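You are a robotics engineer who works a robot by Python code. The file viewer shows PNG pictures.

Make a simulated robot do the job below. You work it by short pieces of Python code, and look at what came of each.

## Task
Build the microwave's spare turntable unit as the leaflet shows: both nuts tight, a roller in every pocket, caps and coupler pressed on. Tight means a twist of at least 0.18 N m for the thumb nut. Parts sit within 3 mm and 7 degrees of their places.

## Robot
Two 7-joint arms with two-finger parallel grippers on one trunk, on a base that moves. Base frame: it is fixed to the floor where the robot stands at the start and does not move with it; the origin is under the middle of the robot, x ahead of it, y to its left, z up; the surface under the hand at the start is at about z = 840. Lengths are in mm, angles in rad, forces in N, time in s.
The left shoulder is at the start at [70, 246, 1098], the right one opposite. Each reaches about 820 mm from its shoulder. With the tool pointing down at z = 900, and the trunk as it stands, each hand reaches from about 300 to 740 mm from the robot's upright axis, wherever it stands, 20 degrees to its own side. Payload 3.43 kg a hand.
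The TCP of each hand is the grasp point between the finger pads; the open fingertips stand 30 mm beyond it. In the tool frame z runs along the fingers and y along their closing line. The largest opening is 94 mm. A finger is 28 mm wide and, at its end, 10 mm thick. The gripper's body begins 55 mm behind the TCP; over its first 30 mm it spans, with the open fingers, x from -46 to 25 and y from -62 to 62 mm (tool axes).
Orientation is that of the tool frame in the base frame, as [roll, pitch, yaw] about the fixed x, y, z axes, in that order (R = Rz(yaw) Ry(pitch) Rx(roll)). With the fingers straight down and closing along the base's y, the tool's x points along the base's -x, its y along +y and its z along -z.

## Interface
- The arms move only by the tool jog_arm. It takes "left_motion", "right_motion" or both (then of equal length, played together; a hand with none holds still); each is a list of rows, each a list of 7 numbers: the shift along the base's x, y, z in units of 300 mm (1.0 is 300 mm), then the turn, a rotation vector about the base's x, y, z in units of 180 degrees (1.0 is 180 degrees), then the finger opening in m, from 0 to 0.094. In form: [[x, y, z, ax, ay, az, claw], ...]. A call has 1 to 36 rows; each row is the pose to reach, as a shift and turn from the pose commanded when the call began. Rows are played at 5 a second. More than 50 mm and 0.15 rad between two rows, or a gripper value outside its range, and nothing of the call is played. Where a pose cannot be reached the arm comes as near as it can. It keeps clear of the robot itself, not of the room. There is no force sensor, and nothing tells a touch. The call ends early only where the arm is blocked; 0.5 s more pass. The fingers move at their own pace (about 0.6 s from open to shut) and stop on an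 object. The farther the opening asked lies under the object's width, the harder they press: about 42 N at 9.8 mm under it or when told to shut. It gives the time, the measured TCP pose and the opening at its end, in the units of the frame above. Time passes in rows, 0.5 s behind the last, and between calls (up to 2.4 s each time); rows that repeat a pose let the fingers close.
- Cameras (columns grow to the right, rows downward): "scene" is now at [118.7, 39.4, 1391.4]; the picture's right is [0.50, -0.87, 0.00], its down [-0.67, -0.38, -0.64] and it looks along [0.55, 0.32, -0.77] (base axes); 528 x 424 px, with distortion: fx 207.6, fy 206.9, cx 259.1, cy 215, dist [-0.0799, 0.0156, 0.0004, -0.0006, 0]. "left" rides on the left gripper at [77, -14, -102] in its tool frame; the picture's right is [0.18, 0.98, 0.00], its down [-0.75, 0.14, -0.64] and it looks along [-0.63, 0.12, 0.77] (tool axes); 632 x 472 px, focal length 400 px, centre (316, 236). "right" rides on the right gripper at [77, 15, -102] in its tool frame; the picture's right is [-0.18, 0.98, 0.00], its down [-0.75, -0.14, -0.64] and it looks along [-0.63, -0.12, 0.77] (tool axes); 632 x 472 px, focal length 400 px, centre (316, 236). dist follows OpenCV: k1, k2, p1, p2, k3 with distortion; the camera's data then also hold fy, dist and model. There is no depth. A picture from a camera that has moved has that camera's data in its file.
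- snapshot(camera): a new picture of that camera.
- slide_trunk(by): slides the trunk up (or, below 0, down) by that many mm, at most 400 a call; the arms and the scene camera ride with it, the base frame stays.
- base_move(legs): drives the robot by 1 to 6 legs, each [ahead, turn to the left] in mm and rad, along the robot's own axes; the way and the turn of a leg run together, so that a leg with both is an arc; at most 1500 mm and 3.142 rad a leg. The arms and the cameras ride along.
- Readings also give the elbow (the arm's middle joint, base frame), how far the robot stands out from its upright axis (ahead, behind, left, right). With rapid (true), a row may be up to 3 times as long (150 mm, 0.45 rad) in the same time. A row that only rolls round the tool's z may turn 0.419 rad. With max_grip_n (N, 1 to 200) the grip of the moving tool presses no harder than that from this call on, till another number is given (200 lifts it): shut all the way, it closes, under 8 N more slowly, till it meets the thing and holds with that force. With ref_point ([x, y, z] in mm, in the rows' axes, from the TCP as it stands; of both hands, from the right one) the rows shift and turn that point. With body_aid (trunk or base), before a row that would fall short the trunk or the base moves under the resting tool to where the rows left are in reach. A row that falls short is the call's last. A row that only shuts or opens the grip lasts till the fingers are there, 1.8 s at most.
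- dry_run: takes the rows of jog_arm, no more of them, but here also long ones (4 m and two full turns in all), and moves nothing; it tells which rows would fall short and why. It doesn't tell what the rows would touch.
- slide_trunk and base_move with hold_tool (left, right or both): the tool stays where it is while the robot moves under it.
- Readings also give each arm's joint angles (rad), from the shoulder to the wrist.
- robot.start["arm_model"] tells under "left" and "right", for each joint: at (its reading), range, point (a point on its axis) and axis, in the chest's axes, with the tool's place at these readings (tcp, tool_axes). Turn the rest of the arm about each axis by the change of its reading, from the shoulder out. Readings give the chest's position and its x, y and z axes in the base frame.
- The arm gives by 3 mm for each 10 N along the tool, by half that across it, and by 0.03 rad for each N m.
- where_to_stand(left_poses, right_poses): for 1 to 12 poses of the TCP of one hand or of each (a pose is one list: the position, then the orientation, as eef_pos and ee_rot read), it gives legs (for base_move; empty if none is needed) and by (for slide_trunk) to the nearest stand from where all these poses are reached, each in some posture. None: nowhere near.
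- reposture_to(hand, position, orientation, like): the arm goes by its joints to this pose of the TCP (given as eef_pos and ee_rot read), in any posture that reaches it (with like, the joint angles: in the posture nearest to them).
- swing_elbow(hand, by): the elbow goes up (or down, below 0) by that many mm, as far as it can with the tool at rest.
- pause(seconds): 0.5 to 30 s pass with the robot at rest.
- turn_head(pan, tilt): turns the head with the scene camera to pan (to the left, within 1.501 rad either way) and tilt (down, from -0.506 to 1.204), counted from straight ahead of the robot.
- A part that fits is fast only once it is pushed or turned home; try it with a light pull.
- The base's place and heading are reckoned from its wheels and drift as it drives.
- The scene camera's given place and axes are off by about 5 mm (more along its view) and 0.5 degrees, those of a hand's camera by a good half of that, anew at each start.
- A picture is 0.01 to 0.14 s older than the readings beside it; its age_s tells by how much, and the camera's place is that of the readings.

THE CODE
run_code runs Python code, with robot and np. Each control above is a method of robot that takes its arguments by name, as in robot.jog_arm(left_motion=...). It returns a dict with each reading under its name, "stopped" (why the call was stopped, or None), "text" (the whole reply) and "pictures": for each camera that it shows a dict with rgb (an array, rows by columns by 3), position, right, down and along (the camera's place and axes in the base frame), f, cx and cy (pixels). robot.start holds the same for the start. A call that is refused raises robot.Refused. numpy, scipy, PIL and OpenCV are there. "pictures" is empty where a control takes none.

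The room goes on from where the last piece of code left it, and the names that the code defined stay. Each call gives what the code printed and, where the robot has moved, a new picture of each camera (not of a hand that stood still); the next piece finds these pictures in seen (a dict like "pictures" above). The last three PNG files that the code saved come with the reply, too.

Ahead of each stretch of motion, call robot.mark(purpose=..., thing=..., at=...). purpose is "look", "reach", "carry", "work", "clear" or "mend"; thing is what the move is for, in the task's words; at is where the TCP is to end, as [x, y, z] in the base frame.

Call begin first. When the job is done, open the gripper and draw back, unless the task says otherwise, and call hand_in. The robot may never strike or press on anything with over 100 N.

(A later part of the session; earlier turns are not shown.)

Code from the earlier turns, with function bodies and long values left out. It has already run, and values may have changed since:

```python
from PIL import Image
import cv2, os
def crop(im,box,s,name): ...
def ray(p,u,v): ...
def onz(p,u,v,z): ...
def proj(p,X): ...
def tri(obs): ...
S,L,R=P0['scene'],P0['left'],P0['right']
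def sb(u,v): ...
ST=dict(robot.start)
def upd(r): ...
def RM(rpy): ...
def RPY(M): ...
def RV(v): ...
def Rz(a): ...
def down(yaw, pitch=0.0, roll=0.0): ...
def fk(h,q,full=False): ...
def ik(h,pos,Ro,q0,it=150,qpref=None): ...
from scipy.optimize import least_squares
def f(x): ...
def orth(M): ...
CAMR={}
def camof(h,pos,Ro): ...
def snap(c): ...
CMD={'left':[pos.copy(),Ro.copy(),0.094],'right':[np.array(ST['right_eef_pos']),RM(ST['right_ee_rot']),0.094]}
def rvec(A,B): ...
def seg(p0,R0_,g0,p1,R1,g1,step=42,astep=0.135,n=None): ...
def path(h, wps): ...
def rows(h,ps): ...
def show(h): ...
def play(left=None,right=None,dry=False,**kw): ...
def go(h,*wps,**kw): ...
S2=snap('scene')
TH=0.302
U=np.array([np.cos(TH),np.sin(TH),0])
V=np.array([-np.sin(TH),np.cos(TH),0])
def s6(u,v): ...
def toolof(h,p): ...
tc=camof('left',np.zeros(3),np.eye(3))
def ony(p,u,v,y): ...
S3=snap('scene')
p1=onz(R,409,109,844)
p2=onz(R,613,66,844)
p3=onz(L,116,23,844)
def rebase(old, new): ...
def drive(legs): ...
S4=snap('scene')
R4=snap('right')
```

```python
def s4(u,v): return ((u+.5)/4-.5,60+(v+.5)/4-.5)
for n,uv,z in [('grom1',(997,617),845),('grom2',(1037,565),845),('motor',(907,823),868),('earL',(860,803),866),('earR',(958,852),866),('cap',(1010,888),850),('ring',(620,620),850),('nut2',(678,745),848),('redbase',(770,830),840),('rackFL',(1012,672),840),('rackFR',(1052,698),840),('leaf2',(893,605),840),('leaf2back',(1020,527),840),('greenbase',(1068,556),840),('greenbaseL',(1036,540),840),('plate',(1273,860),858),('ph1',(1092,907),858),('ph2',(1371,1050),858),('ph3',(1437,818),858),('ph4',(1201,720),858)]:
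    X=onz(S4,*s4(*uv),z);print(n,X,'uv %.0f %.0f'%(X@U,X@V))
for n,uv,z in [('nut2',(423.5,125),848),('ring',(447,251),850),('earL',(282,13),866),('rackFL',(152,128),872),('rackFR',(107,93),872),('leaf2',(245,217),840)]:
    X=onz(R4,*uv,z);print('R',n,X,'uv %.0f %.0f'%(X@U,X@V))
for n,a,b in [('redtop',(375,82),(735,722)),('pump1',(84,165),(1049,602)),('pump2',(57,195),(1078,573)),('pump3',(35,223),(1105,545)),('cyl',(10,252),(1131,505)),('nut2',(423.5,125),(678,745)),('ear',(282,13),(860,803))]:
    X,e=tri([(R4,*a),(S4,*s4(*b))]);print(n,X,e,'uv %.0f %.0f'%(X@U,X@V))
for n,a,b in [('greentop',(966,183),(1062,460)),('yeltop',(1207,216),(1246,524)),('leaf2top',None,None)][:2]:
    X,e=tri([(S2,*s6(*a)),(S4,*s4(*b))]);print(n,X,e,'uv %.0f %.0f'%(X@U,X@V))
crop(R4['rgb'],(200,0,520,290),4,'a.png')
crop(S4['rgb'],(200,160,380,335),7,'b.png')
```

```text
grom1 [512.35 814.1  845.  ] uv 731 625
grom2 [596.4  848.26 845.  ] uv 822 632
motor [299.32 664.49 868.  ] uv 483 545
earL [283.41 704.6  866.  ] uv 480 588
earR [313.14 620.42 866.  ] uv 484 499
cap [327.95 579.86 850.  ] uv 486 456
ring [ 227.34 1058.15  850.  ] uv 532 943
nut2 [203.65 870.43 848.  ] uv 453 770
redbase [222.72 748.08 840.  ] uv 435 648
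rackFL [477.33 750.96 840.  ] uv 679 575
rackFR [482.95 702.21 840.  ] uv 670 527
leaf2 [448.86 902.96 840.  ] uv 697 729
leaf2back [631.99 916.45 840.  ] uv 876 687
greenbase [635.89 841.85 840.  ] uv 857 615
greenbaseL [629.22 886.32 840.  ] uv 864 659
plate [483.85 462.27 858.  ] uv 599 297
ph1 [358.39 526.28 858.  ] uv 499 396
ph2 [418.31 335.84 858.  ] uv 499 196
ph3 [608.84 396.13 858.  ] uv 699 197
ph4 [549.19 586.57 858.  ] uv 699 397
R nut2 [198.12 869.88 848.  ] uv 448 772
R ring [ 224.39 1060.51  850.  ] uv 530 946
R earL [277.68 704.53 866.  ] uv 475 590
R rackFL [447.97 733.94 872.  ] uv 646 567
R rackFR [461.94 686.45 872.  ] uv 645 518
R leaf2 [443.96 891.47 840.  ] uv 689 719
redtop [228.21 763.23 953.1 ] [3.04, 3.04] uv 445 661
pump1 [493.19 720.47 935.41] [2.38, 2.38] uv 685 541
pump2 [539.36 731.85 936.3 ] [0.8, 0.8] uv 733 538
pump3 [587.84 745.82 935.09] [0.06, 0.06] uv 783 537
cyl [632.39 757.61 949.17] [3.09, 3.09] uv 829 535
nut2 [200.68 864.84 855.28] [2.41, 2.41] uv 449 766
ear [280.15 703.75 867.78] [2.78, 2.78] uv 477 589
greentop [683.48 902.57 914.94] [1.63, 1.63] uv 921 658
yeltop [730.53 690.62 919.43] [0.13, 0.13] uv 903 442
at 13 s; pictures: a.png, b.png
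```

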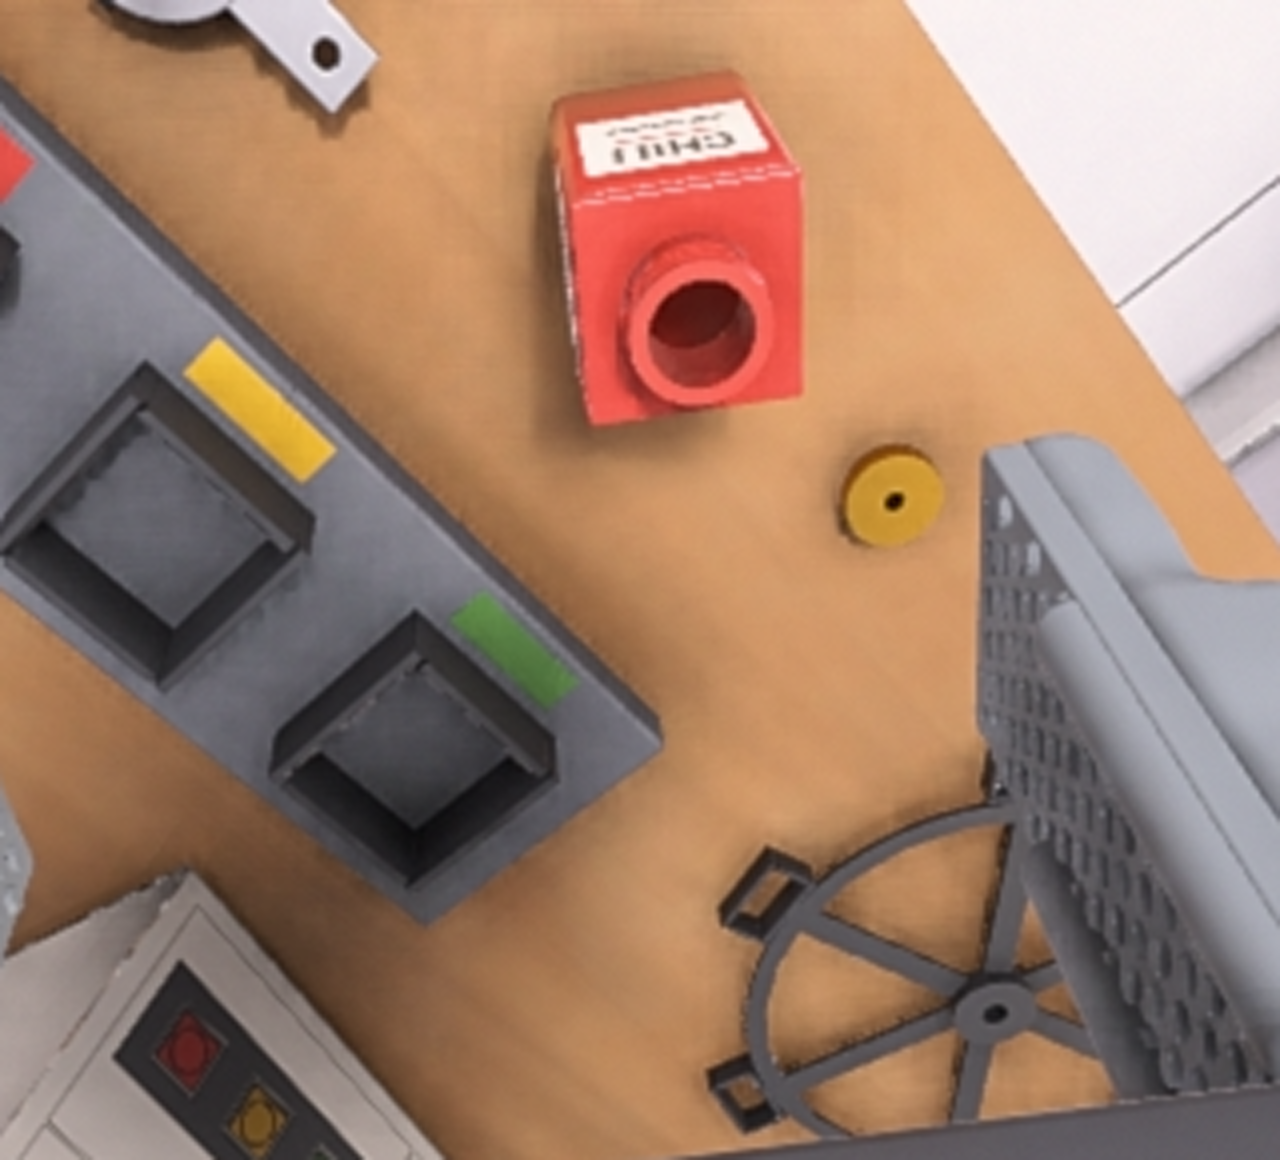

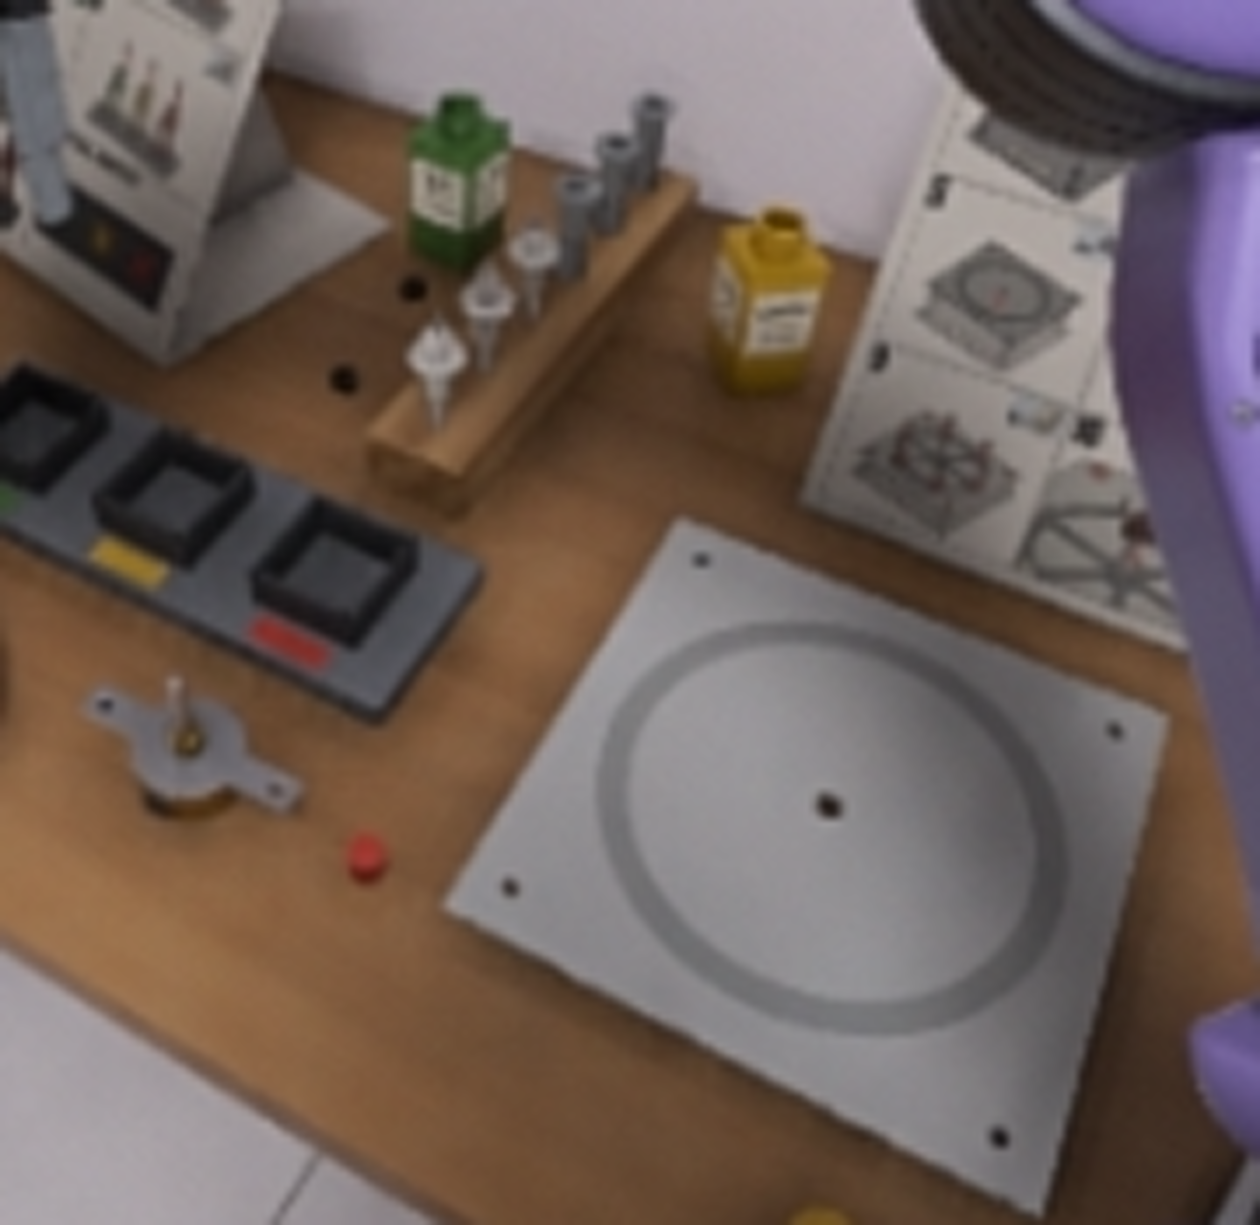

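```python
def uv(u,v,z): return U*u+V*v+[0,0,z]
class Stand:
    def __init__(s,x,y,hd,z=1098): s.a=(x,y,hd,z)
    def __enter__(s):
        s.old=(ST['chest axes'],ST['chest position']);x,y,hd,z=s.a
        ST['chest axes']=Rz(hd).T.tolist();ST['chest position']=[x,y,z]
    def __exit__(s,*a): ST['chest axes'],ST['chest position']=s.old
qL=np.array([1.8,1.0,1.5,1.8,-1.0,-1.7,1.3])
T=[('g1',uv(718,620,872),down(TH,0.3)),('g2',uv(808,627,872),down(TH,0.3)),('pinL',uv(560,15,900),down(0,0.3)),('pinR',uv(545,-75,900),down(0,0.3)),('pinRv',uv(545,-75,900),down(0,0)),('motor',uv(478,535,880),down(TH+1.57)),('motorp',uv(554,-28,900),down(1.57)),('motor-',uv(478,535,880),down(TH-1.57)),('motorp-',uv(554,-28,900),down(-1.57)),('nut2',uv(448,770,872),down(1.5)),('ring',uv(530,945,872),down(1.4)),('cap',uv(482,446,872),down(TH)),('nut1',uv(432,230,872),down(0))]
for hd in(-0.2,0.0,0.15):
  with Stand(64.6,226.4,hd):
    print('hd',hd)
    for n,p,Ro_ in T:
        q,e=ik('left',p,Ro_,qL,qpref=qL);print('  ',n,q,'%.3f'%e,fk('left',q,True)[2][3])
```

```text
hd -0.2
   g1 [ 1.75  2.11  1.35  1.83 -1.32 -1.47  0.67] 0.000 [ 116.23  735.86 1069.57]
   g2 [ 1.72  1.79  1.33  1.44 -1.24 -1.39  0.56] 0.000 [ 206.46  743.55 1086.04]
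   pinL [ 1.78  0.49  1.32  1.95 -1.26 -1.66  2.19] 0.000 [ 463.34  510.08 1146.92]
   pinR [ 1.77  0.18  1.33  1.62 -1.2  -1.64  2.16] 0.000 [ 466.65  419.09 1147.83]
   pinRv [ 1.74  0.16  1.35  1.42 -0.87 -1.68  1.94] 0.000 [ 467.18  413.83 1140.31]
   motor [ 1.31  2.55  1.53  2.49 -1.12 -1.54  2.41] 0.125 [   7.73  679.92 1154.64]
   motorp [ 2.31 -0.03  0.69  1.61 -0.33 -1.07  2.98] 0.001 [ 401.4   382.64 1275.59]
   motor- [ 1.57  2.55  1.45  2.49 -1.1  -1.83 -0.61] 0.144 [   0.47  681.23 1093.75]
   motorp- [ 1.57  0.35  1.55  1.61 -0.97 -1.88  0.49] 0.000 [ 472.72  467.53 1098.31]
   nut2 [ 1.23  2.55  1.41  1.92 -0.95 -1.41  1.21] 0.327 [  11.74  678.82 1169.33]
   ring [ 1.73  2.07  1.46  0.68 -1.06 -1.86  0.8 ] 0.000 [ 127.32  738.87 1076.97]
   cap [ 1.52  2.55  1.41  2.49 -1.19 -1.76  1.27] 0.428 [   0.44  681.11 1105.91]
   nut1 [ 1.72  1.25  1.25  2.49 -1.18 -1.75  2.23] 0.377 [ 350.29  691.11 1106.19]
hd 0.0
   g1 [ 1.69  1.74  1.34  1.75 -1.31 -1.4   0.74] 0.000 [ 114.54  762.8  1089.02]
   g2 [ 1.62  1.43  1.39  1.32 -1.21 -1.35  0.59] 0.000 [ 205.07  754.93 1096.12]
   pinL [ 1.75  0.22  1.36  1.74 -1.25 -1.62  2.04] 0.000 [ 419.98  506.5  1143.3 ]
   pinR [ 1.73 -0.1   1.36  1.38 -1.19 -1.62  1.99] 0.000 [ 416.74  414.05 1138.22]
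   pinRv [ 1.69 -0.16  1.39  1.13 -0.85 -1.74  1.8 ] 0.000 [ 414.62  398.85 1126.15]
   motor [ 1.42  2.28  1.56  2.49 -1.1  -1.7   2.66] 0.079 [ -29.52  711.7  1123.16]
   motorp [ 2.16 -0.2   0.85  1.36 -0.35 -1.23  2.98] 0.002 [ 377.23  393.52 1237.82]
   motor- [ 1.8   2.32  1.3   2.49 -1.07 -2.01 -0.36] 0.074 [ -34.38  704.93 1051.19]
   motorp- [ 1.55  0.04  1.57  1.36 -0.98 -1.9   0.36] 0.000 [ 424.91  454.53 1092.7 ]
   nut2 [ 1.54  2.47  1.47  1.94 -1.05 -1.75  1.51] 0.000 [ -73.67  675.95 1101.52]
   ring [ 1.73  1.87  1.37  0.83 -1.   -1.82  0.94] 0.000 [  79.36  758.   1083.87]
   cap [ 1.57  2.    1.41  2.49 -1.15 -1.8   1.51] 0.229 [  40.5   747.99 1093.54]
   nut1 [ 1.76  0.88  1.26  2.49 -1.14 -1.65  2.14] 0.070 [ 338.87  677.54 1128.52]
hd 0.15
   g1 [ 1.64  1.46  1.38  1.65 -1.29 -1.37  0.75] 0.000 [ 114.91  770.75 1096.6 ]
   g2 [ 1.56  1.14  1.45  1.16 -1.19 -1.36  0.57] 0.000 [ 205.66  750.17 1092.72]
   pinL [ 1.73  0.02  1.38  1.58 -1.24 -1.6   1.92] 0.000 [ 384.54  499.57 1138.08]
   pinR [ 1.71 -0.31  1.38  1.19 -1.18 -1.6   1.85] 0.000 [ 376.    403.97 1129.5 ]
   pinRv [ 1.63 -0.38  1.45  0.86 -0.87 -1.81  1.68] 0.062 [ 371.71  385.22 1110.31]
   motor [ 1.5   1.95  1.53  2.47 -1.09 -1.78  2.79] 0.000 [ -24.01  744.95 1102.8 ]
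   motorp [ 2.04 -0.35  0.97  1.14 -0.4  -1.38  2.98] 0.004 [ 355.37  396.8  1202.65]
   motor- [ 1.76  1.97  1.3   2.47 -1.08 -1.91 -0.3 ] 0.000 [ -26.28  742.89 1074.47]
   motorp- [ 1.54 -0.2   1.58  1.14 -0.99 -1.91  0.23] 0.000 [ 384.63  437.2  1090.2 ]
   nut2 [ 1.56  2.22  1.47  1.94 -1.05 -1.77  1.62] 0.000 [ -91.11  702.41 1097.21]
   ring [ 1.67  1.65  1.34  0.84 -0.94 -1.78  0.99] 0.000 [  59.98  768.9  1092.29]
   cap [ 1.63  1.65  1.36  2.49 -1.13 -1.8   1.59] 0.048 [  58.96  768.77 1092.51]
   nut1 [ 1.76  0.68  1.29  2.41 -1.11 -1.62  2.04] 0.000 [ 310.78  674.22 1134.77]
at 13 s; pictures: none, as the robot has not moved
```

```python
for hd,z in((-0.1,1240),(0.0,1220)):
  with Stand(64.6,226.4,hd,z):
    print('hd',hd)
    for n,p,Ro_ in T:
        q,e=ik('left',p,Ro_,qL,qpref=qL);print('  ',n,q,'%.3f'%e,fk('left',q,True)[2][3])
tcR=camof('right',np.zeros(3),np.eye(3))
def onzt(p,u,v,z):
    o,d=ray(p,u,v); return o+d*(z-o[2])/d[2]
for uv_ in[(80,265),(600,323),(20,380),(35,242),(0,283),(630,345)]:print(uv_,onzt(tc,*uv_,-55))
```

```text
hd -0.1
   g1 [ 1.52  1.75  1.08  1.63 -1.49 -0.86  0.59] 0.000 [ 162.28  755.13 1227.6 ]
   g2 [ 1.35  1.44  1.23  1.2  -1.2  -0.87  0.38] 0.000 [ 249.42  739.91 1216.39]
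   pinL [ 1.41  0.31  1.29  1.72 -1.65 -1.53  2.1 ] 0.000 [ 442.53  498.61 1185.55]
   pinR [ 1.42 -0.01  1.27  1.37 -1.55 -1.48  2.04] 0.000 [ 438.98  405.19 1188.65]
   pinRv [ 1.42 -0.05  1.31  1.15 -1.17 -1.52  1.77] 0.000 [ 436.16  393.49 1188.14]
   motor [ 1.45  2.26  0.99  2.38 -1.7  -1.25  2.54] 0.000 [  17.63  718.9  1243.82]
   motorp [ 1.92 -0.21  0.65  1.37 -0.57 -0.91  2.98] 0.003 [ 420.64  360.45 1312.86]
   motor- [ 1.32  2.21  1.07  2.38 -1.7  -1.16 -0.58] 0.000 [  32.98  725.76 1264.  ]
   motorp- [ 1.35  0.15  1.41  1.37 -1.28 -1.6   0.27] 0.000 [ 441.    449.47 1170.85]
   nut2 [ 1.52  2.44  1.06  1.77 -1.31 -1.21  1.26] 0.000 [ -25.46  689.69 1236.92]
   ring [ 2.62  1.92  0.6   0.34 -1.26 -1.55  0.56] 0.000 [ 165.88  742.65 1155.14]
   cap [ 1.37  1.93  0.99  2.46 -1.83 -1.25  1.43] 0.000 [ 108.14  750.99 1239.75]
   nut1 [ 1.26  0.95  1.16  2.41 -1.76 -1.54  2.14] 0.000 [ 357.68  665.32 1171.25]
hd 0.0
   g1 [ 1.5   1.61  1.17  1.62 -1.47 -0.95  0.64] 0.000 [ 150.16  762.93 1207.51]
   g2 [ 1.36  1.3   1.32  1.16 -1.23 -0.98  0.43] 0.000 [ 235.16  744.13 1191.24]
   pinL [ 1.45  0.19  1.3   1.65 -1.58 -1.53  2.03] 0.000 [ 421.25  498.3  1177.57]
   pinR [ 1.46 -0.14  1.28  1.27 -1.49 -1.48  1.96] 0.000 [ 414.25  403.51 1179.35]
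   pinRv [ 1.43 -0.2   1.33  1.02 -1.11 -1.57  1.7 ] 0.000 [ 408.78  386.68 1174.47]
   motor [ 1.45  2.1   1.09  2.4  -1.61 -1.34  2.62] 0.000 [   9.3   735.32 1221.83]
   motorp [ 1.88 -0.27  0.75  1.26 -0.58 -1.05  2.98] 0.006 [ 401.63  376.3  1283.83]
   motor- [ 1.42  2.1   1.11  2.4  -1.61 -1.32 -0.52] 0.000 [  11.65  736.37 1225.73]
   motorp- [ 1.36  0.    1.44  1.26 -1.23 -1.66  0.22] 0.000 [ 417.19  444.46 1156.94]
   nut2 [ 1.52  2.33  1.13  1.82 -1.3  -1.29  1.36] 0.000 [ -46.87  700.19 1217.52]
   ring [ 2.43  1.81  0.43  0.58 -0.99 -1.5   0.69] 0.000 [ 118.31  756.96 1160.32]
   cap [ 1.41  1.79  1.08  2.46 -1.7  -1.36  1.46] 0.000 [  96.43  761.02 1212.24]
   nut1 [ 1.34  0.84  1.19  2.38 -1.63 -1.57  2.1 ] 0.000 [ 340.66  669.14 1160.38]
(80, 265) [ 25.02 -43.6  -55.  ]
(600, 323) [ 27.28  49.33 -55.  ]
(20, 380) [-14.51 -63.24 -55.  ]
(35, 242) [ 28.95 -49.55 -55.  ]
(0, 283) [ 17.99 -57.83 -55.  ]
(630, 345) [ 22.14  59.56 -55.  ]
at 13 s; pictures: none, as the robot has not moved
```

```python
r=upd(robot.slide_trunk(by=120))
for h in CMD: CMD[h][0]=CMD[h][0]+[0,0,120]
drive([[0,-1.34]])
upd(robot.turn_head(pan=0.35,tilt=0.95))
S5=snap('scene');R5=snap('right');L5=snap('left')
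```

```text
clock: 19.1
left_eef_pos: [670.8, 553.0, 1289.0]
left_ee_rot: [-2.943, 0.834, -3.051]
left_width: 94.1
left_joint angles: [1.723, 1.244, 1.962, 1.772, -1.299, -1.555, 1.052]
left_elbow: [282.2, 728.8, 1246.7]
right_eef_pos: [587.7, 155.5, 1276.2]
right_ee_rot: [-3.141, 0.001, 3.082]
right_width: 93.9
right_joint angles: [2.389, 0.152, 1.042, 1.143, 1.768, 2.016, -3.012]
right_elbow: [328.6, -55.4, 1418.8]
trunk travel left (down, up): [-797.0, 43.0]
robot x, y, heading: [66.6, 227.1, -0.055]
stands out: [617.0, 272.0, 582.0, 344.0]
chest position: [65.9, 226.8, 1216.3]
chest axes: [[0.9983, -0.0574, -0.0001], [0.0574, 0.9983, -0.0004], [0.0001, 0.0004, 1.0]]
head pan, tilt: [-0.452, 0.749]
left at [ 670.8  553.  1289. ] err [ 0.84 -1.02 -1.  ] roterr(mrad) [ 1.32 -3.89 -5.37] w 94.1 q [1.723, 1.244, 1.962, 1.772, -1.299, -1.555, 1.052] elbow [282.2, 728.8, 1246.7] t 19.1
right at [ 587.7  155.5 1276.2] err [-1.39 -1.05 -0.4 ] roterr(mrad) [-2.18  0.12 -6.  ] w 93.9 q [2.389, 0.152, 1.042, 1.143, 1.768, 2.016, -3.012] elbow [328.6, -55.4, 1418.8] t 19.1
at 21 s; pictures: scene, right, left
```

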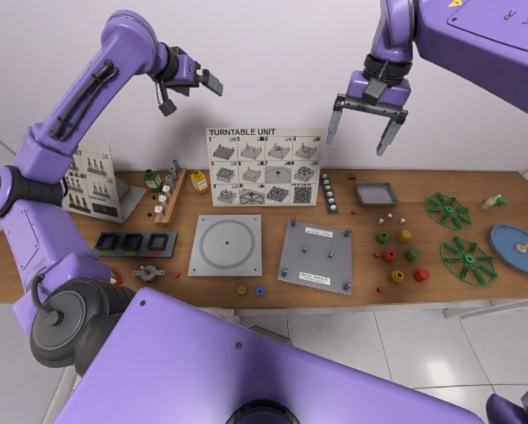

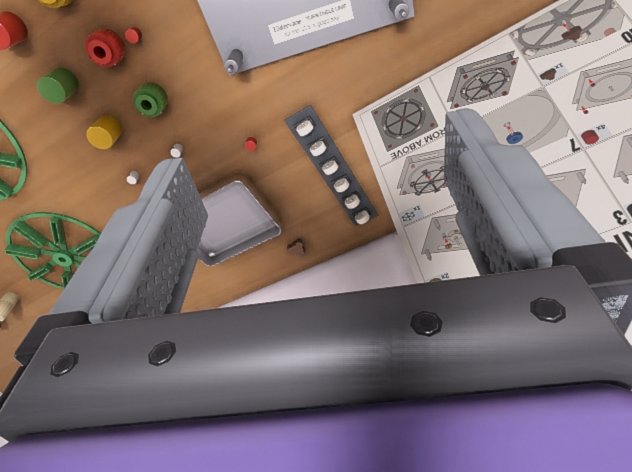

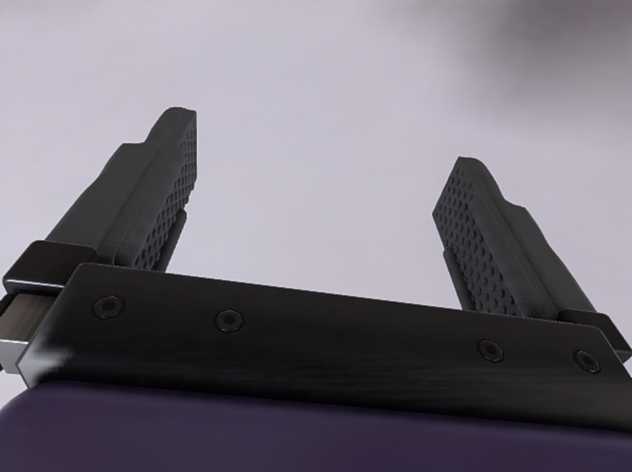

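```python
OBS=[]
def shot(h):
    r=robot.snapshot(camera=h);upd(r);p=r['pictures'][h]
    p['h']=h;p['w']=ST[h+'_width'];p['rp']=np.array(ST[h+'_eef_pos']);p['rR']=RM(ST[h+'_ee_rot']);p['cp']=CMD[h][0].copy();p['cR']=CMD[h][1].copy()
    M=orth(np.c_[p['right'],p['down'],p['along']])
    print(len(OBS),h,'cam in tool(read)',p['rR'].T@(p['position']-p['rp']),1000*rvec(p['rR'].T@M,CAMR[h]),'(cmd)',p['cR'].T@(p['position']-p['cp']),1000*rvec(p['cR'].T@M,CAMR[h]))
    OBS.append(p);return p
shot('left');shot('right')
print(onz(S5,153,197.5,845),onz(S5,149.5,214,845))
def at(X,Ro,G): return np.array(X,float)-Ro@np.array(G,float)
RG=down(0.22,0.3)
g1=uv(727,621,844)
p=at(g1+[-15,-5,150],RG,[8,0,30])
robot.mark(purpose='reach',thing='grommet',at=at(g1,RG,[8,0,27]).tolist())
ps=path('left',[dict(p=p+[10,-40,90],R=down(0.2,0.42,-0.04),g=0.06),dict(p=p,R=RG,g=0.05)])
play(left=ps,dry=True)
play(left=ps)
A=shot('left');crop(A['rgb'],(100,0,540,300),3.5,'a.png')
```

```text
0 left cam in tool(read) [  76.08  -13.65 -101.92] [-2.81  4.25  0.52] (cmd) [  76.65  -14.05 -100.21] [0.5  1.18 5.54]
1 right cam in tool(read) [  77.65   15.46 -102.05] [-1.02  0.74 -0.7 ] (cmd) [  78.77   14.51 -101.56] [-1.02  0.73  5.3 ]
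[596.64 839.05 845.  ] [517.01 802.59 845.  ]
11 rows; every row is in reach
left at [ 494.7  802.8 1023.9] err [ 1.5  -1.06 -1.12] roterr(mrad) [-2.7  -3.67 -7.47] w 49.9 q [1.546, 1.883, 1.546, 1.808, -1.215, -1.452, 0.625] elbow [106.5, 758.4, 1222.3] t 23.5
2 left cam in tool(read) [  75.81  -13.06 -100.35] [-0.99  0.48 -1.21] (cmd) [ 75.35 -13.41 -98.75] [ 4.5  -2.51  4.91]
at 23 s; pictures: scene, left, a.png
```

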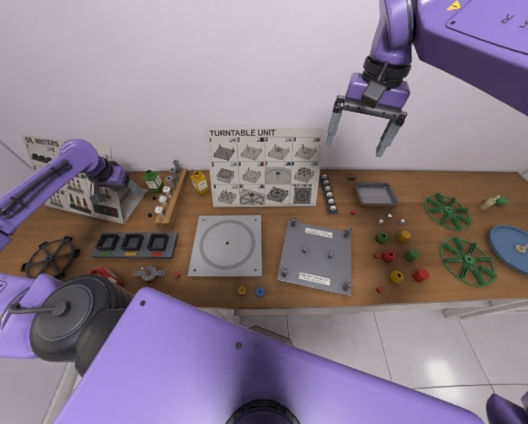

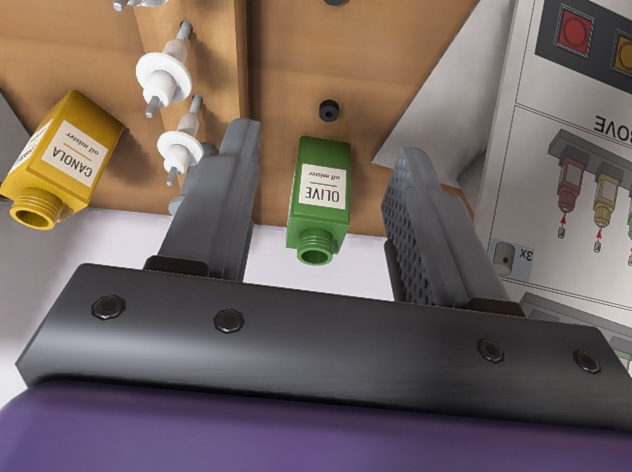

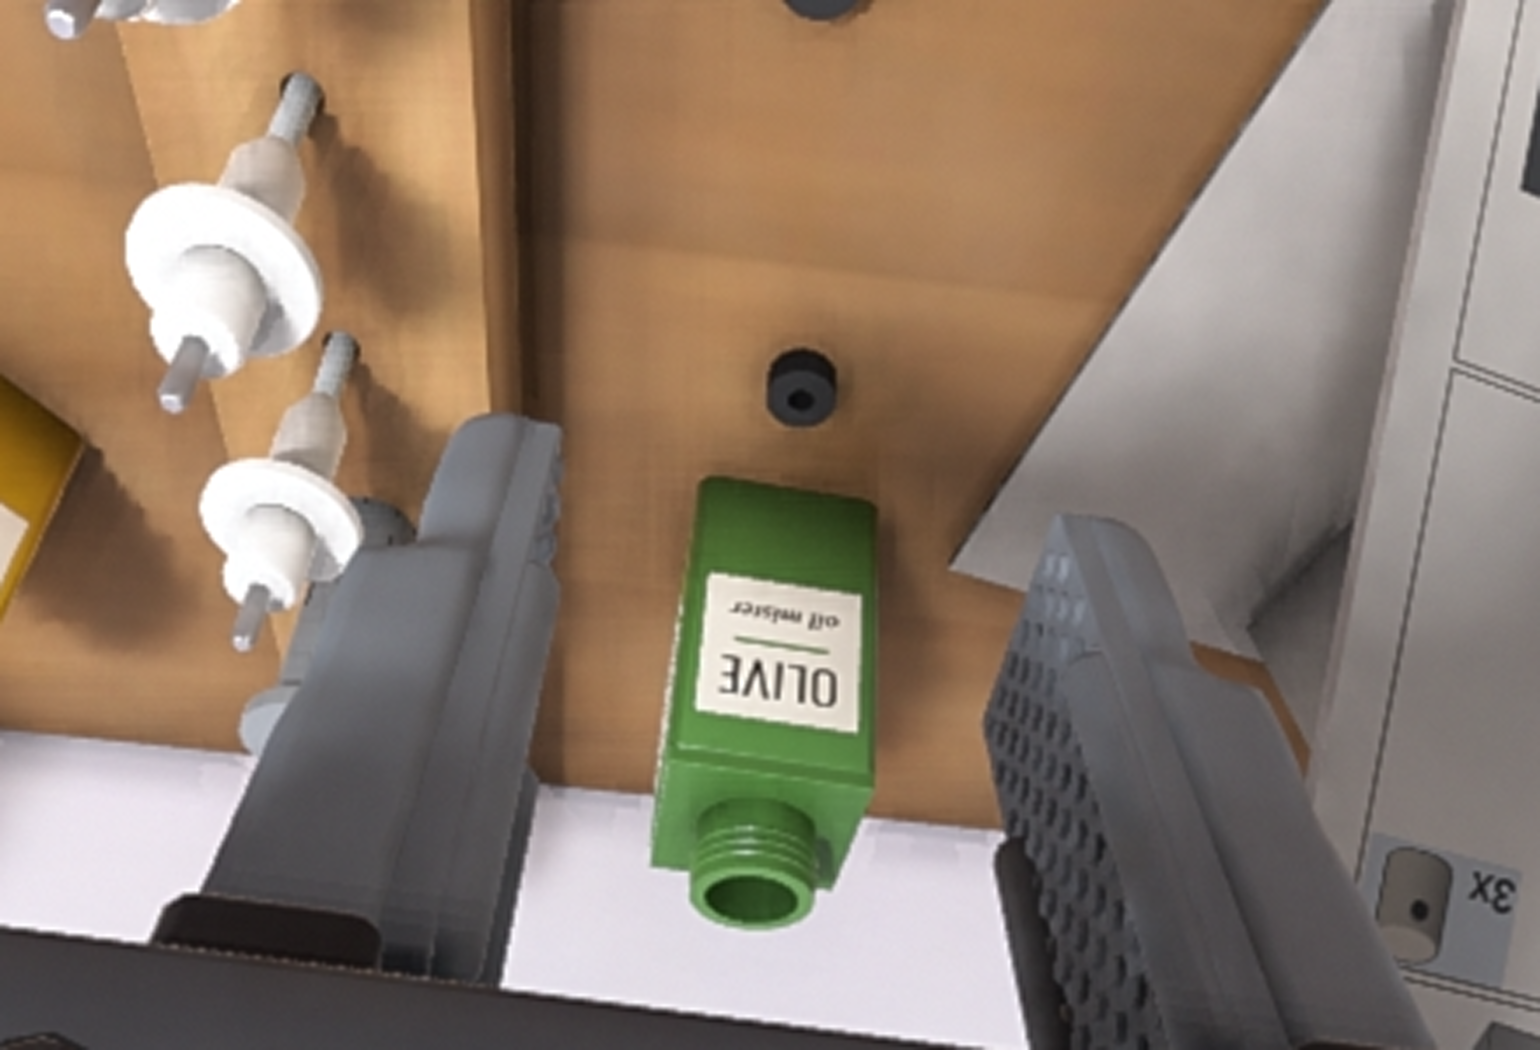

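```python
def zimg(p,cx,cy,hw=30,hh=None,s=None,gam=1.0,curves=(),pts=(),W=760):
    hh=hh or hw;im=p['rgb'] if isinstance(p,dict) else p
    s=s or W/(2*hw);x0=cx-hw;y0=cy-hh
    M=np.array([[s,0,-x0*s],[0,s,-y0*s]],float)
    o=cv2.warpAffine(im,M,(int(2*hw*s),int(2*hh*s)),flags=cv2.INTER_CUBIC)
    o=np.ascontiguousarray((255*(o/255.)**gam).astype(np.uint8))
    st=5 if hw<=25 else 10 if hw<=70 else 20 if hw<=170 else 50
    for x in range(int(np.ceil(x0/st))*st,int(x0+2*hw)+1,st):
        X=int(round((x-x0)*s));cv2.line(o,(X,0),(X,8),(255,255,0),1);cv2.putText(o,str(x),(X-12,20),0,.38,(255,255,0),1)
        for y in range(int(np.ceil(y0/st))*st,int(y0+2*hh)+1,st):
            Y=int(round((y-y0)*s));cv2.circle(o,(X,Y),1,(0,255,255),-1)
    for y in range(int(np.ceil(y0/st))*st,int(y0+2*hh)+1,st):
        Y=int(round((y-y0)*s));cv2.line(o,(0,Y),(8,Y),(255,255,0),1);cv2.putText(o,str(y),(10,Y+4),0,.38,(255,255,0),1)
    cols=[(255,0,0),(0,255,0),(255,0,255),(0,200,255),(255,160,0)]
    for i,c in enumerate(curves):
        c=(np.atleast_2d(c)-[x0,y0])*s;cv2.polylines(o,[np.round(c*16).astype(np.int32)],False,cols[i%5],1,cv2.LINE_AA,4)
    for i,c in enumerate(pts):
        c=(np.array(c)-[x0,y0])*s;cv2.drawMarker(o,(int(round(c[0])),int(round(c[1]))),cols[i%5],cv2.MARKER_CROSS,14,1)
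    return o
def tile(ims,name='a.png',nc=2):
    H=max(i.shape[0] for i in ims);W=max(i.shape[1] for i in ims);nr=-(-len(ims)//nc);nc=min(nc,len(ims))
    o=np.zeros((nr*(H+4),nc*(W+4),3),np.uint8)
    for k,i in enumerate(ims): o[k//nc*(H+4):k//nc*(H+4)+i.shape[0],k%nc*(W+4):k%nc*(W+4)+i.shape[1]]=i
    Image.fromarray(o).save(name)
tile([zimg(OBS[0],185,155,60,gam=.6),zimg(OBS[0],450,195,60,gam=.6)],'a.png')
tile([zimg(A,250,150,50,gam=.8),zimg(A,400,185,50,gam=.8)],'b.png')
tile([zimg(A,329,110,20,gam=.6),zimg(A,335,10,20,gam=.6)],'c.png')
```

```text
at 23 s; pictures: a.png, b.png, c.png
```

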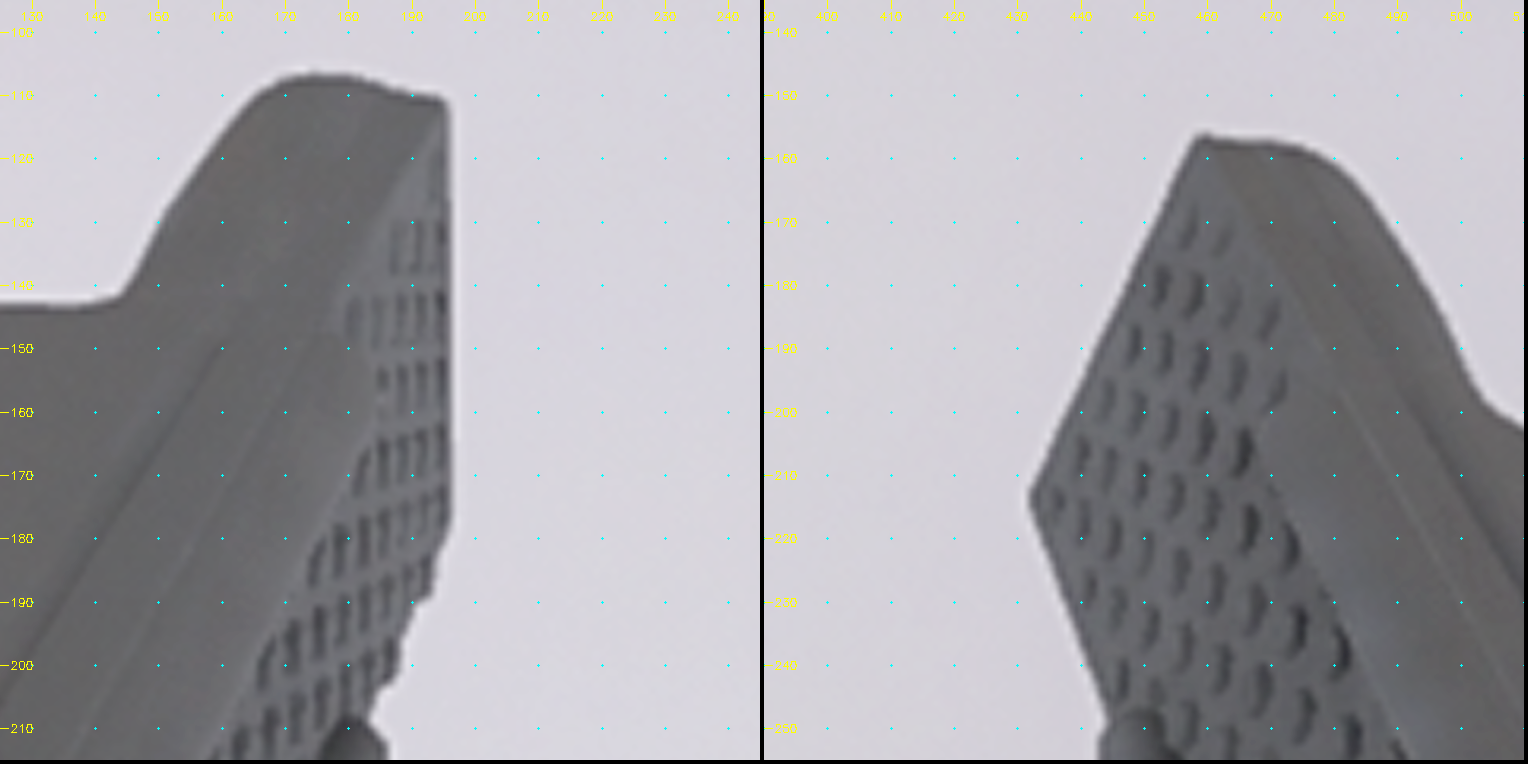

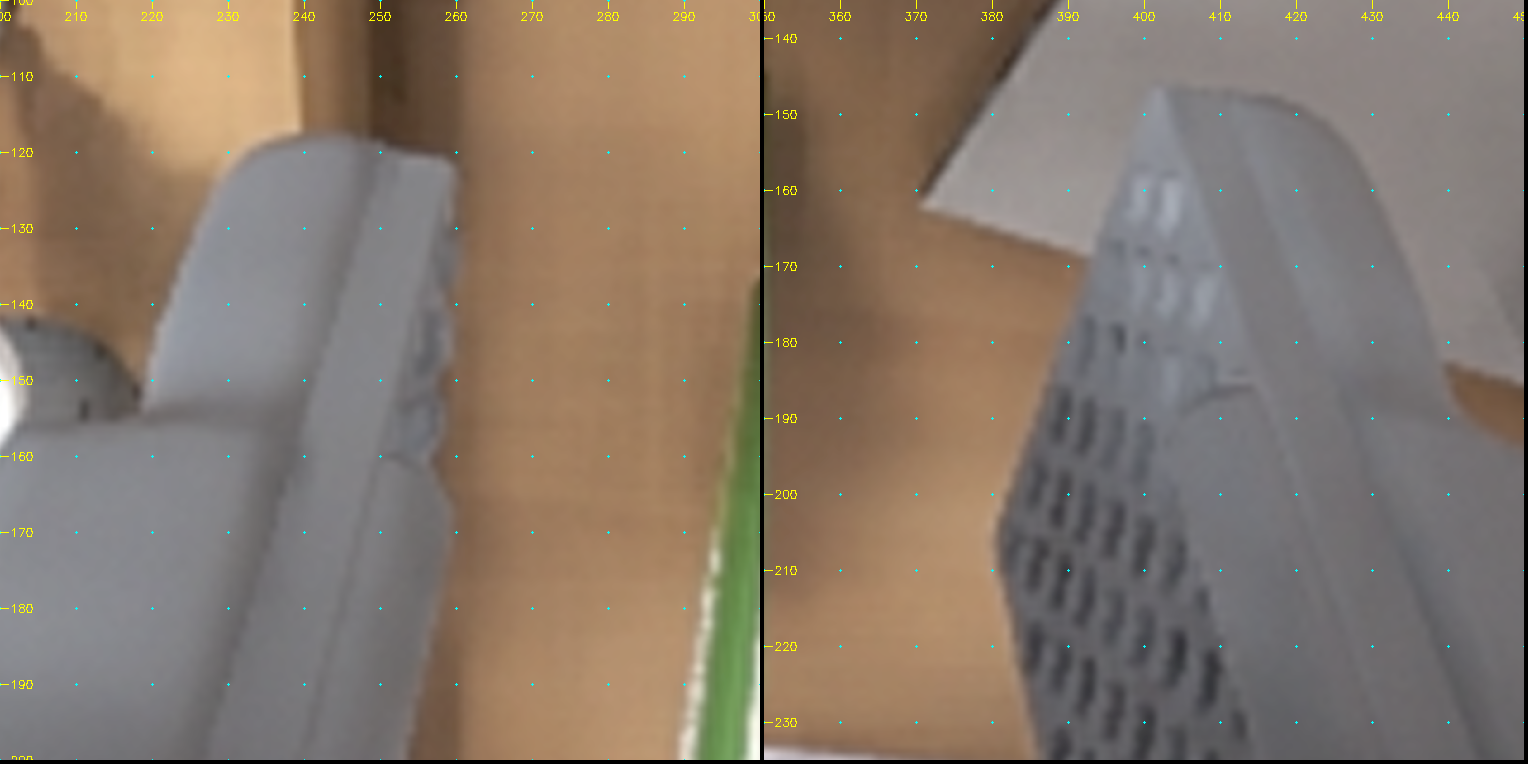

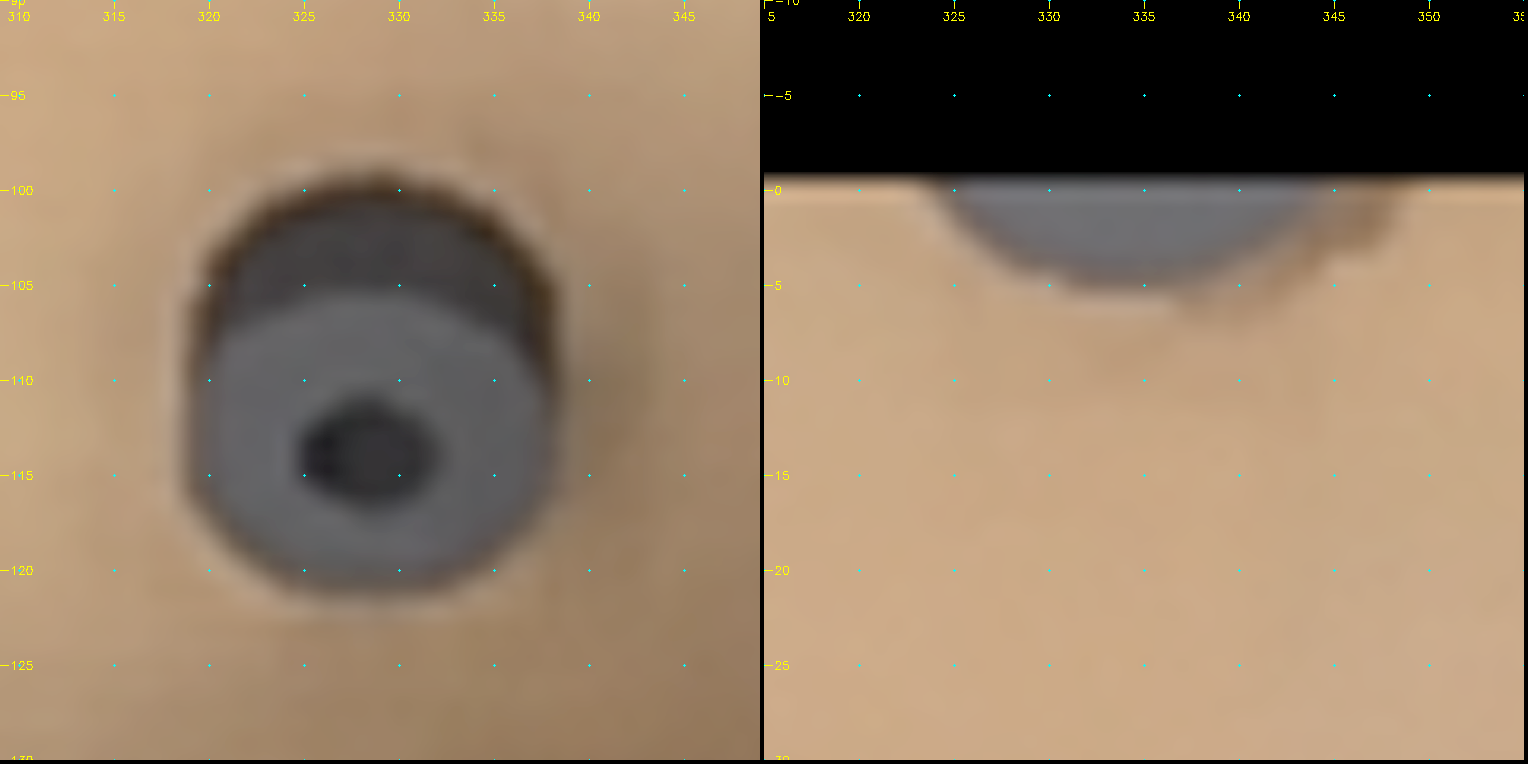

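```python
# nominal camera-in-tool from averaging
allL=[(L,RM(robot.start['left_ee_rot']),np.array(robot.start['left_eef_pos'])),(OBS[0],OBS[0]['rR'],OBS[0]['rp']),(A,A['rR'],A['rp'])]
def nomR(sg):
    a=np.radians(10.65)*sg;t=np.radians(40)
    al=np.array([-np.sin(t)*np.cos(a),np.sin(t)*np.sin(a),np.cos(t)]);ri=np.array([np.sin(a),np.cos(a),0]);return np.c_[ri,np.cross(al,ri),al]
for h,sg in(('left',1),('right',-1)): print(1000*rvec(nomR(sg),CAMR[h]))
CAMR={'left':nomR(1),'right':nomR(-1)}
CAMT={'left':np.array([76.7,-14.3,-101.7]),'right':np.array([77.2,15.3,-101.9])}
FO={'left':[(94.1,1,-1,196,110.7),(94.1,-1,-1,196.3,177.5),(94.1,1,1,458.3,156),(94.1,-1,1,431.8,213.8),(49.9,1,-1,260,121),(49.9,1,1,401.8,146),(49.9,-1,1,380.3,206.5)]}
CAL={'left':np.zeros(6),'right':np.zeros(6)}
def ccam(h,pos,Ro,cal=None):
    c=CAL[h] if cal is None else cal
    M=Ro@RV(c[3:]/1000)@CAMR[h];return dict(position=pos+Ro@(CAMT[h]+c[:3]),right=M[:,0],down=M[:,1],along=M[:,2],f=399.8,cx=316,cy=236)
def fres(h,c,a,b,z0):
    cm=ccam(h,np.zeros(3),np.eye(3),c)
    return np.concatenate([proj(cm,[sx*a,sy*(w/2+b),z0])-[u,v] for w,sx,sy,u,v in FO[h]])
def f(x): return np.r_[fres('left',x[:6],*x[6:])/0.5,x[:3]/3,x[3:6]/5,(x[6]-14)/1,x[7]/1,(x[8]-30)/0.5]
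s=least_squares(f,np.r_[np.zeros(6),14,0,30]);print(s.x,np.sqrt(np.diag(np.linalg.inv(s.jac.T@s.jac))));print(s.fun[:14]*.5)
CAL['left']=s.x[:6]
def cam(p):
    t,Rt=toolof(p['h'],p);return ccam(p['h'],t,Rt)
c=cam(A);print(onz(c,328.4,113.7,848),np.linalg.norm(onz(c,318.7,113.7,848)-onz(c,338.2,113.7,848)),onz(c,328.6,99.5,840),onz(c,328.4,105.5,848),onz(c,334,5.4,848))
```

```text
[-1.92 -0.35 -0.38]
[-1.55 -0.89  0.59]
[-1.04 -3.08 -1.51  0.72 -0.01  2.14 13.72  0.97 30.04] [0.78 0.68 1.   3.8  4.65 2.31 0.12 0.24 0.49]
[-0.11 -0.43  0.09  0.14  0.23 -0.03 -0.19  0.22  0.04  0.44 -0.13  0.08  0.04 -0.41]
[595.12 840.59 848.  ] 15.271389075893152 [588.71 837.57 840.  ] [587.95 837.44 848.  ] [518.34 810.54 848.  ]
at 23 s; pictures: none, as the robot has not moved
```

```python
g1=np.array([511.1,808.3,840.])
GP=np.array([6,0,27.])
p=at(g1+[-12,-3,45],RG,GP)
go('left',dict(p=p,g=0.036))
B=shot('left');c=cam(B);print(proj(c,g1+[0,0,8]),proj(c,[595.1,840.6,848]))
u,v=proj(c,g1+[0,0,8]);u2,v2=proj(c,[595.1,840.6,848])
tile([zimg(B,u,v,35,gam=.6),zimg(B,u2,v2,25,gam=.6)],'c.png')
```

```text
left at [498.2 803.  912.6] err [ 1.29 -1.81  0.03] roterr(mrad) [ 2.63 -0.45 -6.64] w 36.3 q [1.475, 1.785, 1.292, 1.717, -1.401, -1.061, 0.534] elbow [131.9, 759.2, 1215.8] t 24.8
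3 left cam in tool(read) [  76.29  -13.28 -100.57] [-0.17  0.87  0.37] (cmd) [  75.65  -14.83 -100.27] [-0.58 -0.14  7.45]
[329.23 114.63] [322.16 229.61]
at 25 s; pictures: scene, left, c.png
```

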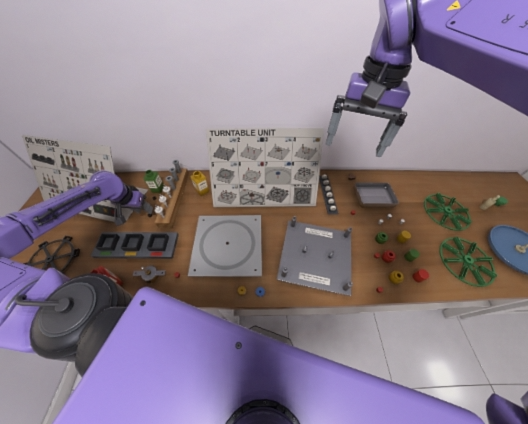

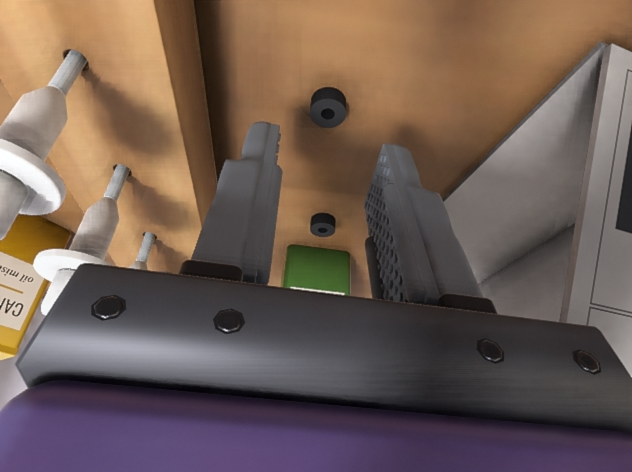

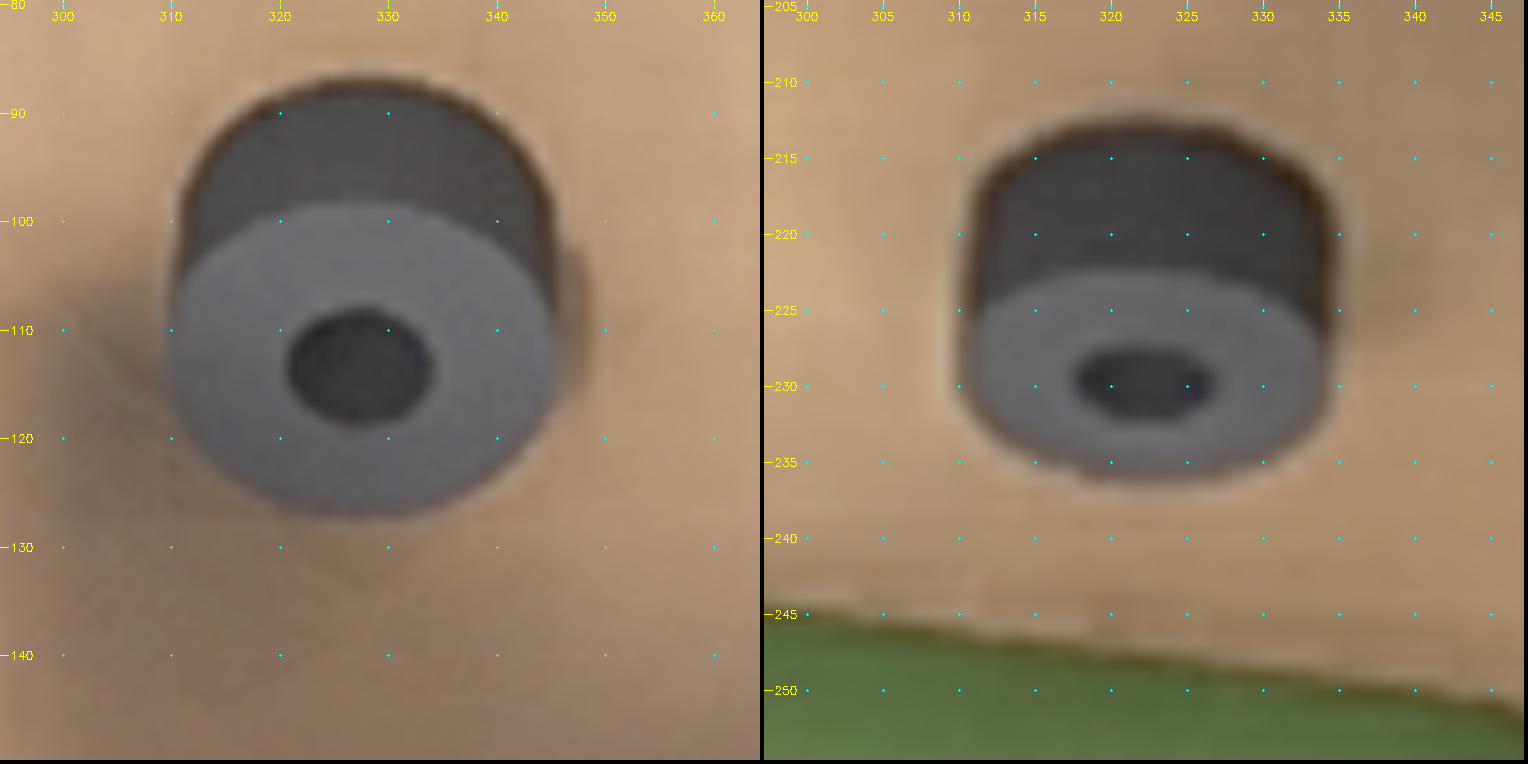

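```python
cA,cB=cam(A),cam(B)
print('far grommet',tri([(cA,328.4,113.7),(cB,322.2,229.8)]))
g1t=onz(cB,327.3,113.5,848);print('near',g1t,'dia',np.linalg.norm(onz(cB,309.7,112.5,848)-onz(cB,345.6,114.5,848)),'hole',np.linalg.norm(onz(cB,320.6,113.5,848)-onz(cB,334,113.5,848)))
def rep(n,X): print(n,X[0],X[1],'uv %.0f %.0f'%(X[0]@U,X[0]@V))
rep('hole2',tri([(cA,186,27),(cB,121,172)]))
rep('hole3',tri([(cA,197,99),(cB,149,237)]))
rep('bottle base L',tri([(cA,301,137),(cB,287,246)]))
rep('bottle base R',tri([(cA,350,144),(cB,350,252)]))
def online(c,u,v,X):
    # point on the ray nearest the vertical through X
    o,d=ray(c,u,v);t=((np.array(X[:2])-o[:2])@d[:2])/(d[:2]@d[:2]);return o+d*t
h2=tri([(cA,186,27),(cB,121,172)])[0]
print('pump tip',online(cA,149,114,h2),'flange',online(cA,163,77,h2))
bb=(tri([(cA,301,137),(cB,287,246)])[0]+tri([(cA,350,144),(cB,350,252)])[0])/2
print('bottle shoulder',online(cA,321,217,bb),'neck',online(cA,315,255,bb+U*21))
print('leaf corner',onz(cB,608,43,840),onz(cA,371,162,840))
def err(p):
    t,Rt=toolof(p['h'],p);return t-p['cp'],rvec(Rt,p['cR'])
print(err(A),err(B))
```

```text
far grommet (array([594.88, 840.52, 848.3 ]), [0.02, 0.02])
near [510.89 807.29 848.  ] dia 15.655357313013925 hole 5.8378370299136595
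hole2 [547.14 732.96 881.46] [0.13, 0.13] uv 740 537
hole3 [595.2  745.99 881.26] [0.04, 0.04] uv 790 535
bottle base L [632.31 830.25 842.56] [0.75, 0.75] uv 851 605
bottle base R [623.03 873.41 840.47] [0.29, 0.29] uv 855 649
pump tip [547.19 733.16 954.67] flange [547.03 732.44 927.55]
bottle shoulder [627.51 852.25 922.96] neck [648.07 857.12 944.1 ]
leaf corner [442.97 892.03 840.  ] [635.3  900.54 840.  ]
(array([ 2.4 ,  0.37, -2.25]), array([-0.  , -0.  , -0.01])) (array([ 1.73, -0.68, -1.01]), array([ 0.  ,  0.  , -0.01]))
at 25 s; pictures: none, as the robot has not moved
```

```python
def cmdfor(p,tp,tR):
    ep,er=err(p);return np.array(tp)-ep,RV(-er)@tR
tp=at([510.9,807.3,842.8],RG,[9,0,30])
cp,cR=cmdfor(B,tp,RG)
go('left',dict(p=cp+[0,0,12],R=cR,g=0.032,step=25),dict(p=cp,n=2))
C=shot('left');c=cam(C);t,Rt=toolof('left',C);print('tip corner',t+Rt@[13.7,0,30],'err',err(C))
u,v=proj(c,[510.9,807.3,848]);print(u,v)
tile([zimg(C,u,v,70,gam=.6,pts=[(u,v)])],'c.png')
```

```text
left at [511.  808.  873.1] err [ 2.09  0.08 -2.03] roterr(mrad) [-0.15  1.87 -4.12] w 32.3 q [1.449, 1.688, 1.211, 1.609, -1.408, -0.929, 0.494] elbow [156.6, 758.3, 1211.8] t 26.0
4 left cam in tool(read) [  78.16  -14.45 -102.95] [0.78 0.15 1.06] (cmd) [  76.67  -14.43 -100.57] [1.73 2.01 5.07]
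tip corner [505.18 806.28 841.15] err (array([ 0.44, -0.61, -1.28]), array([-0.  ,  0.  , -0.01]))
327.637443948298 159.1393155900756
at 26 s; pictures: scene, left, c.png
```

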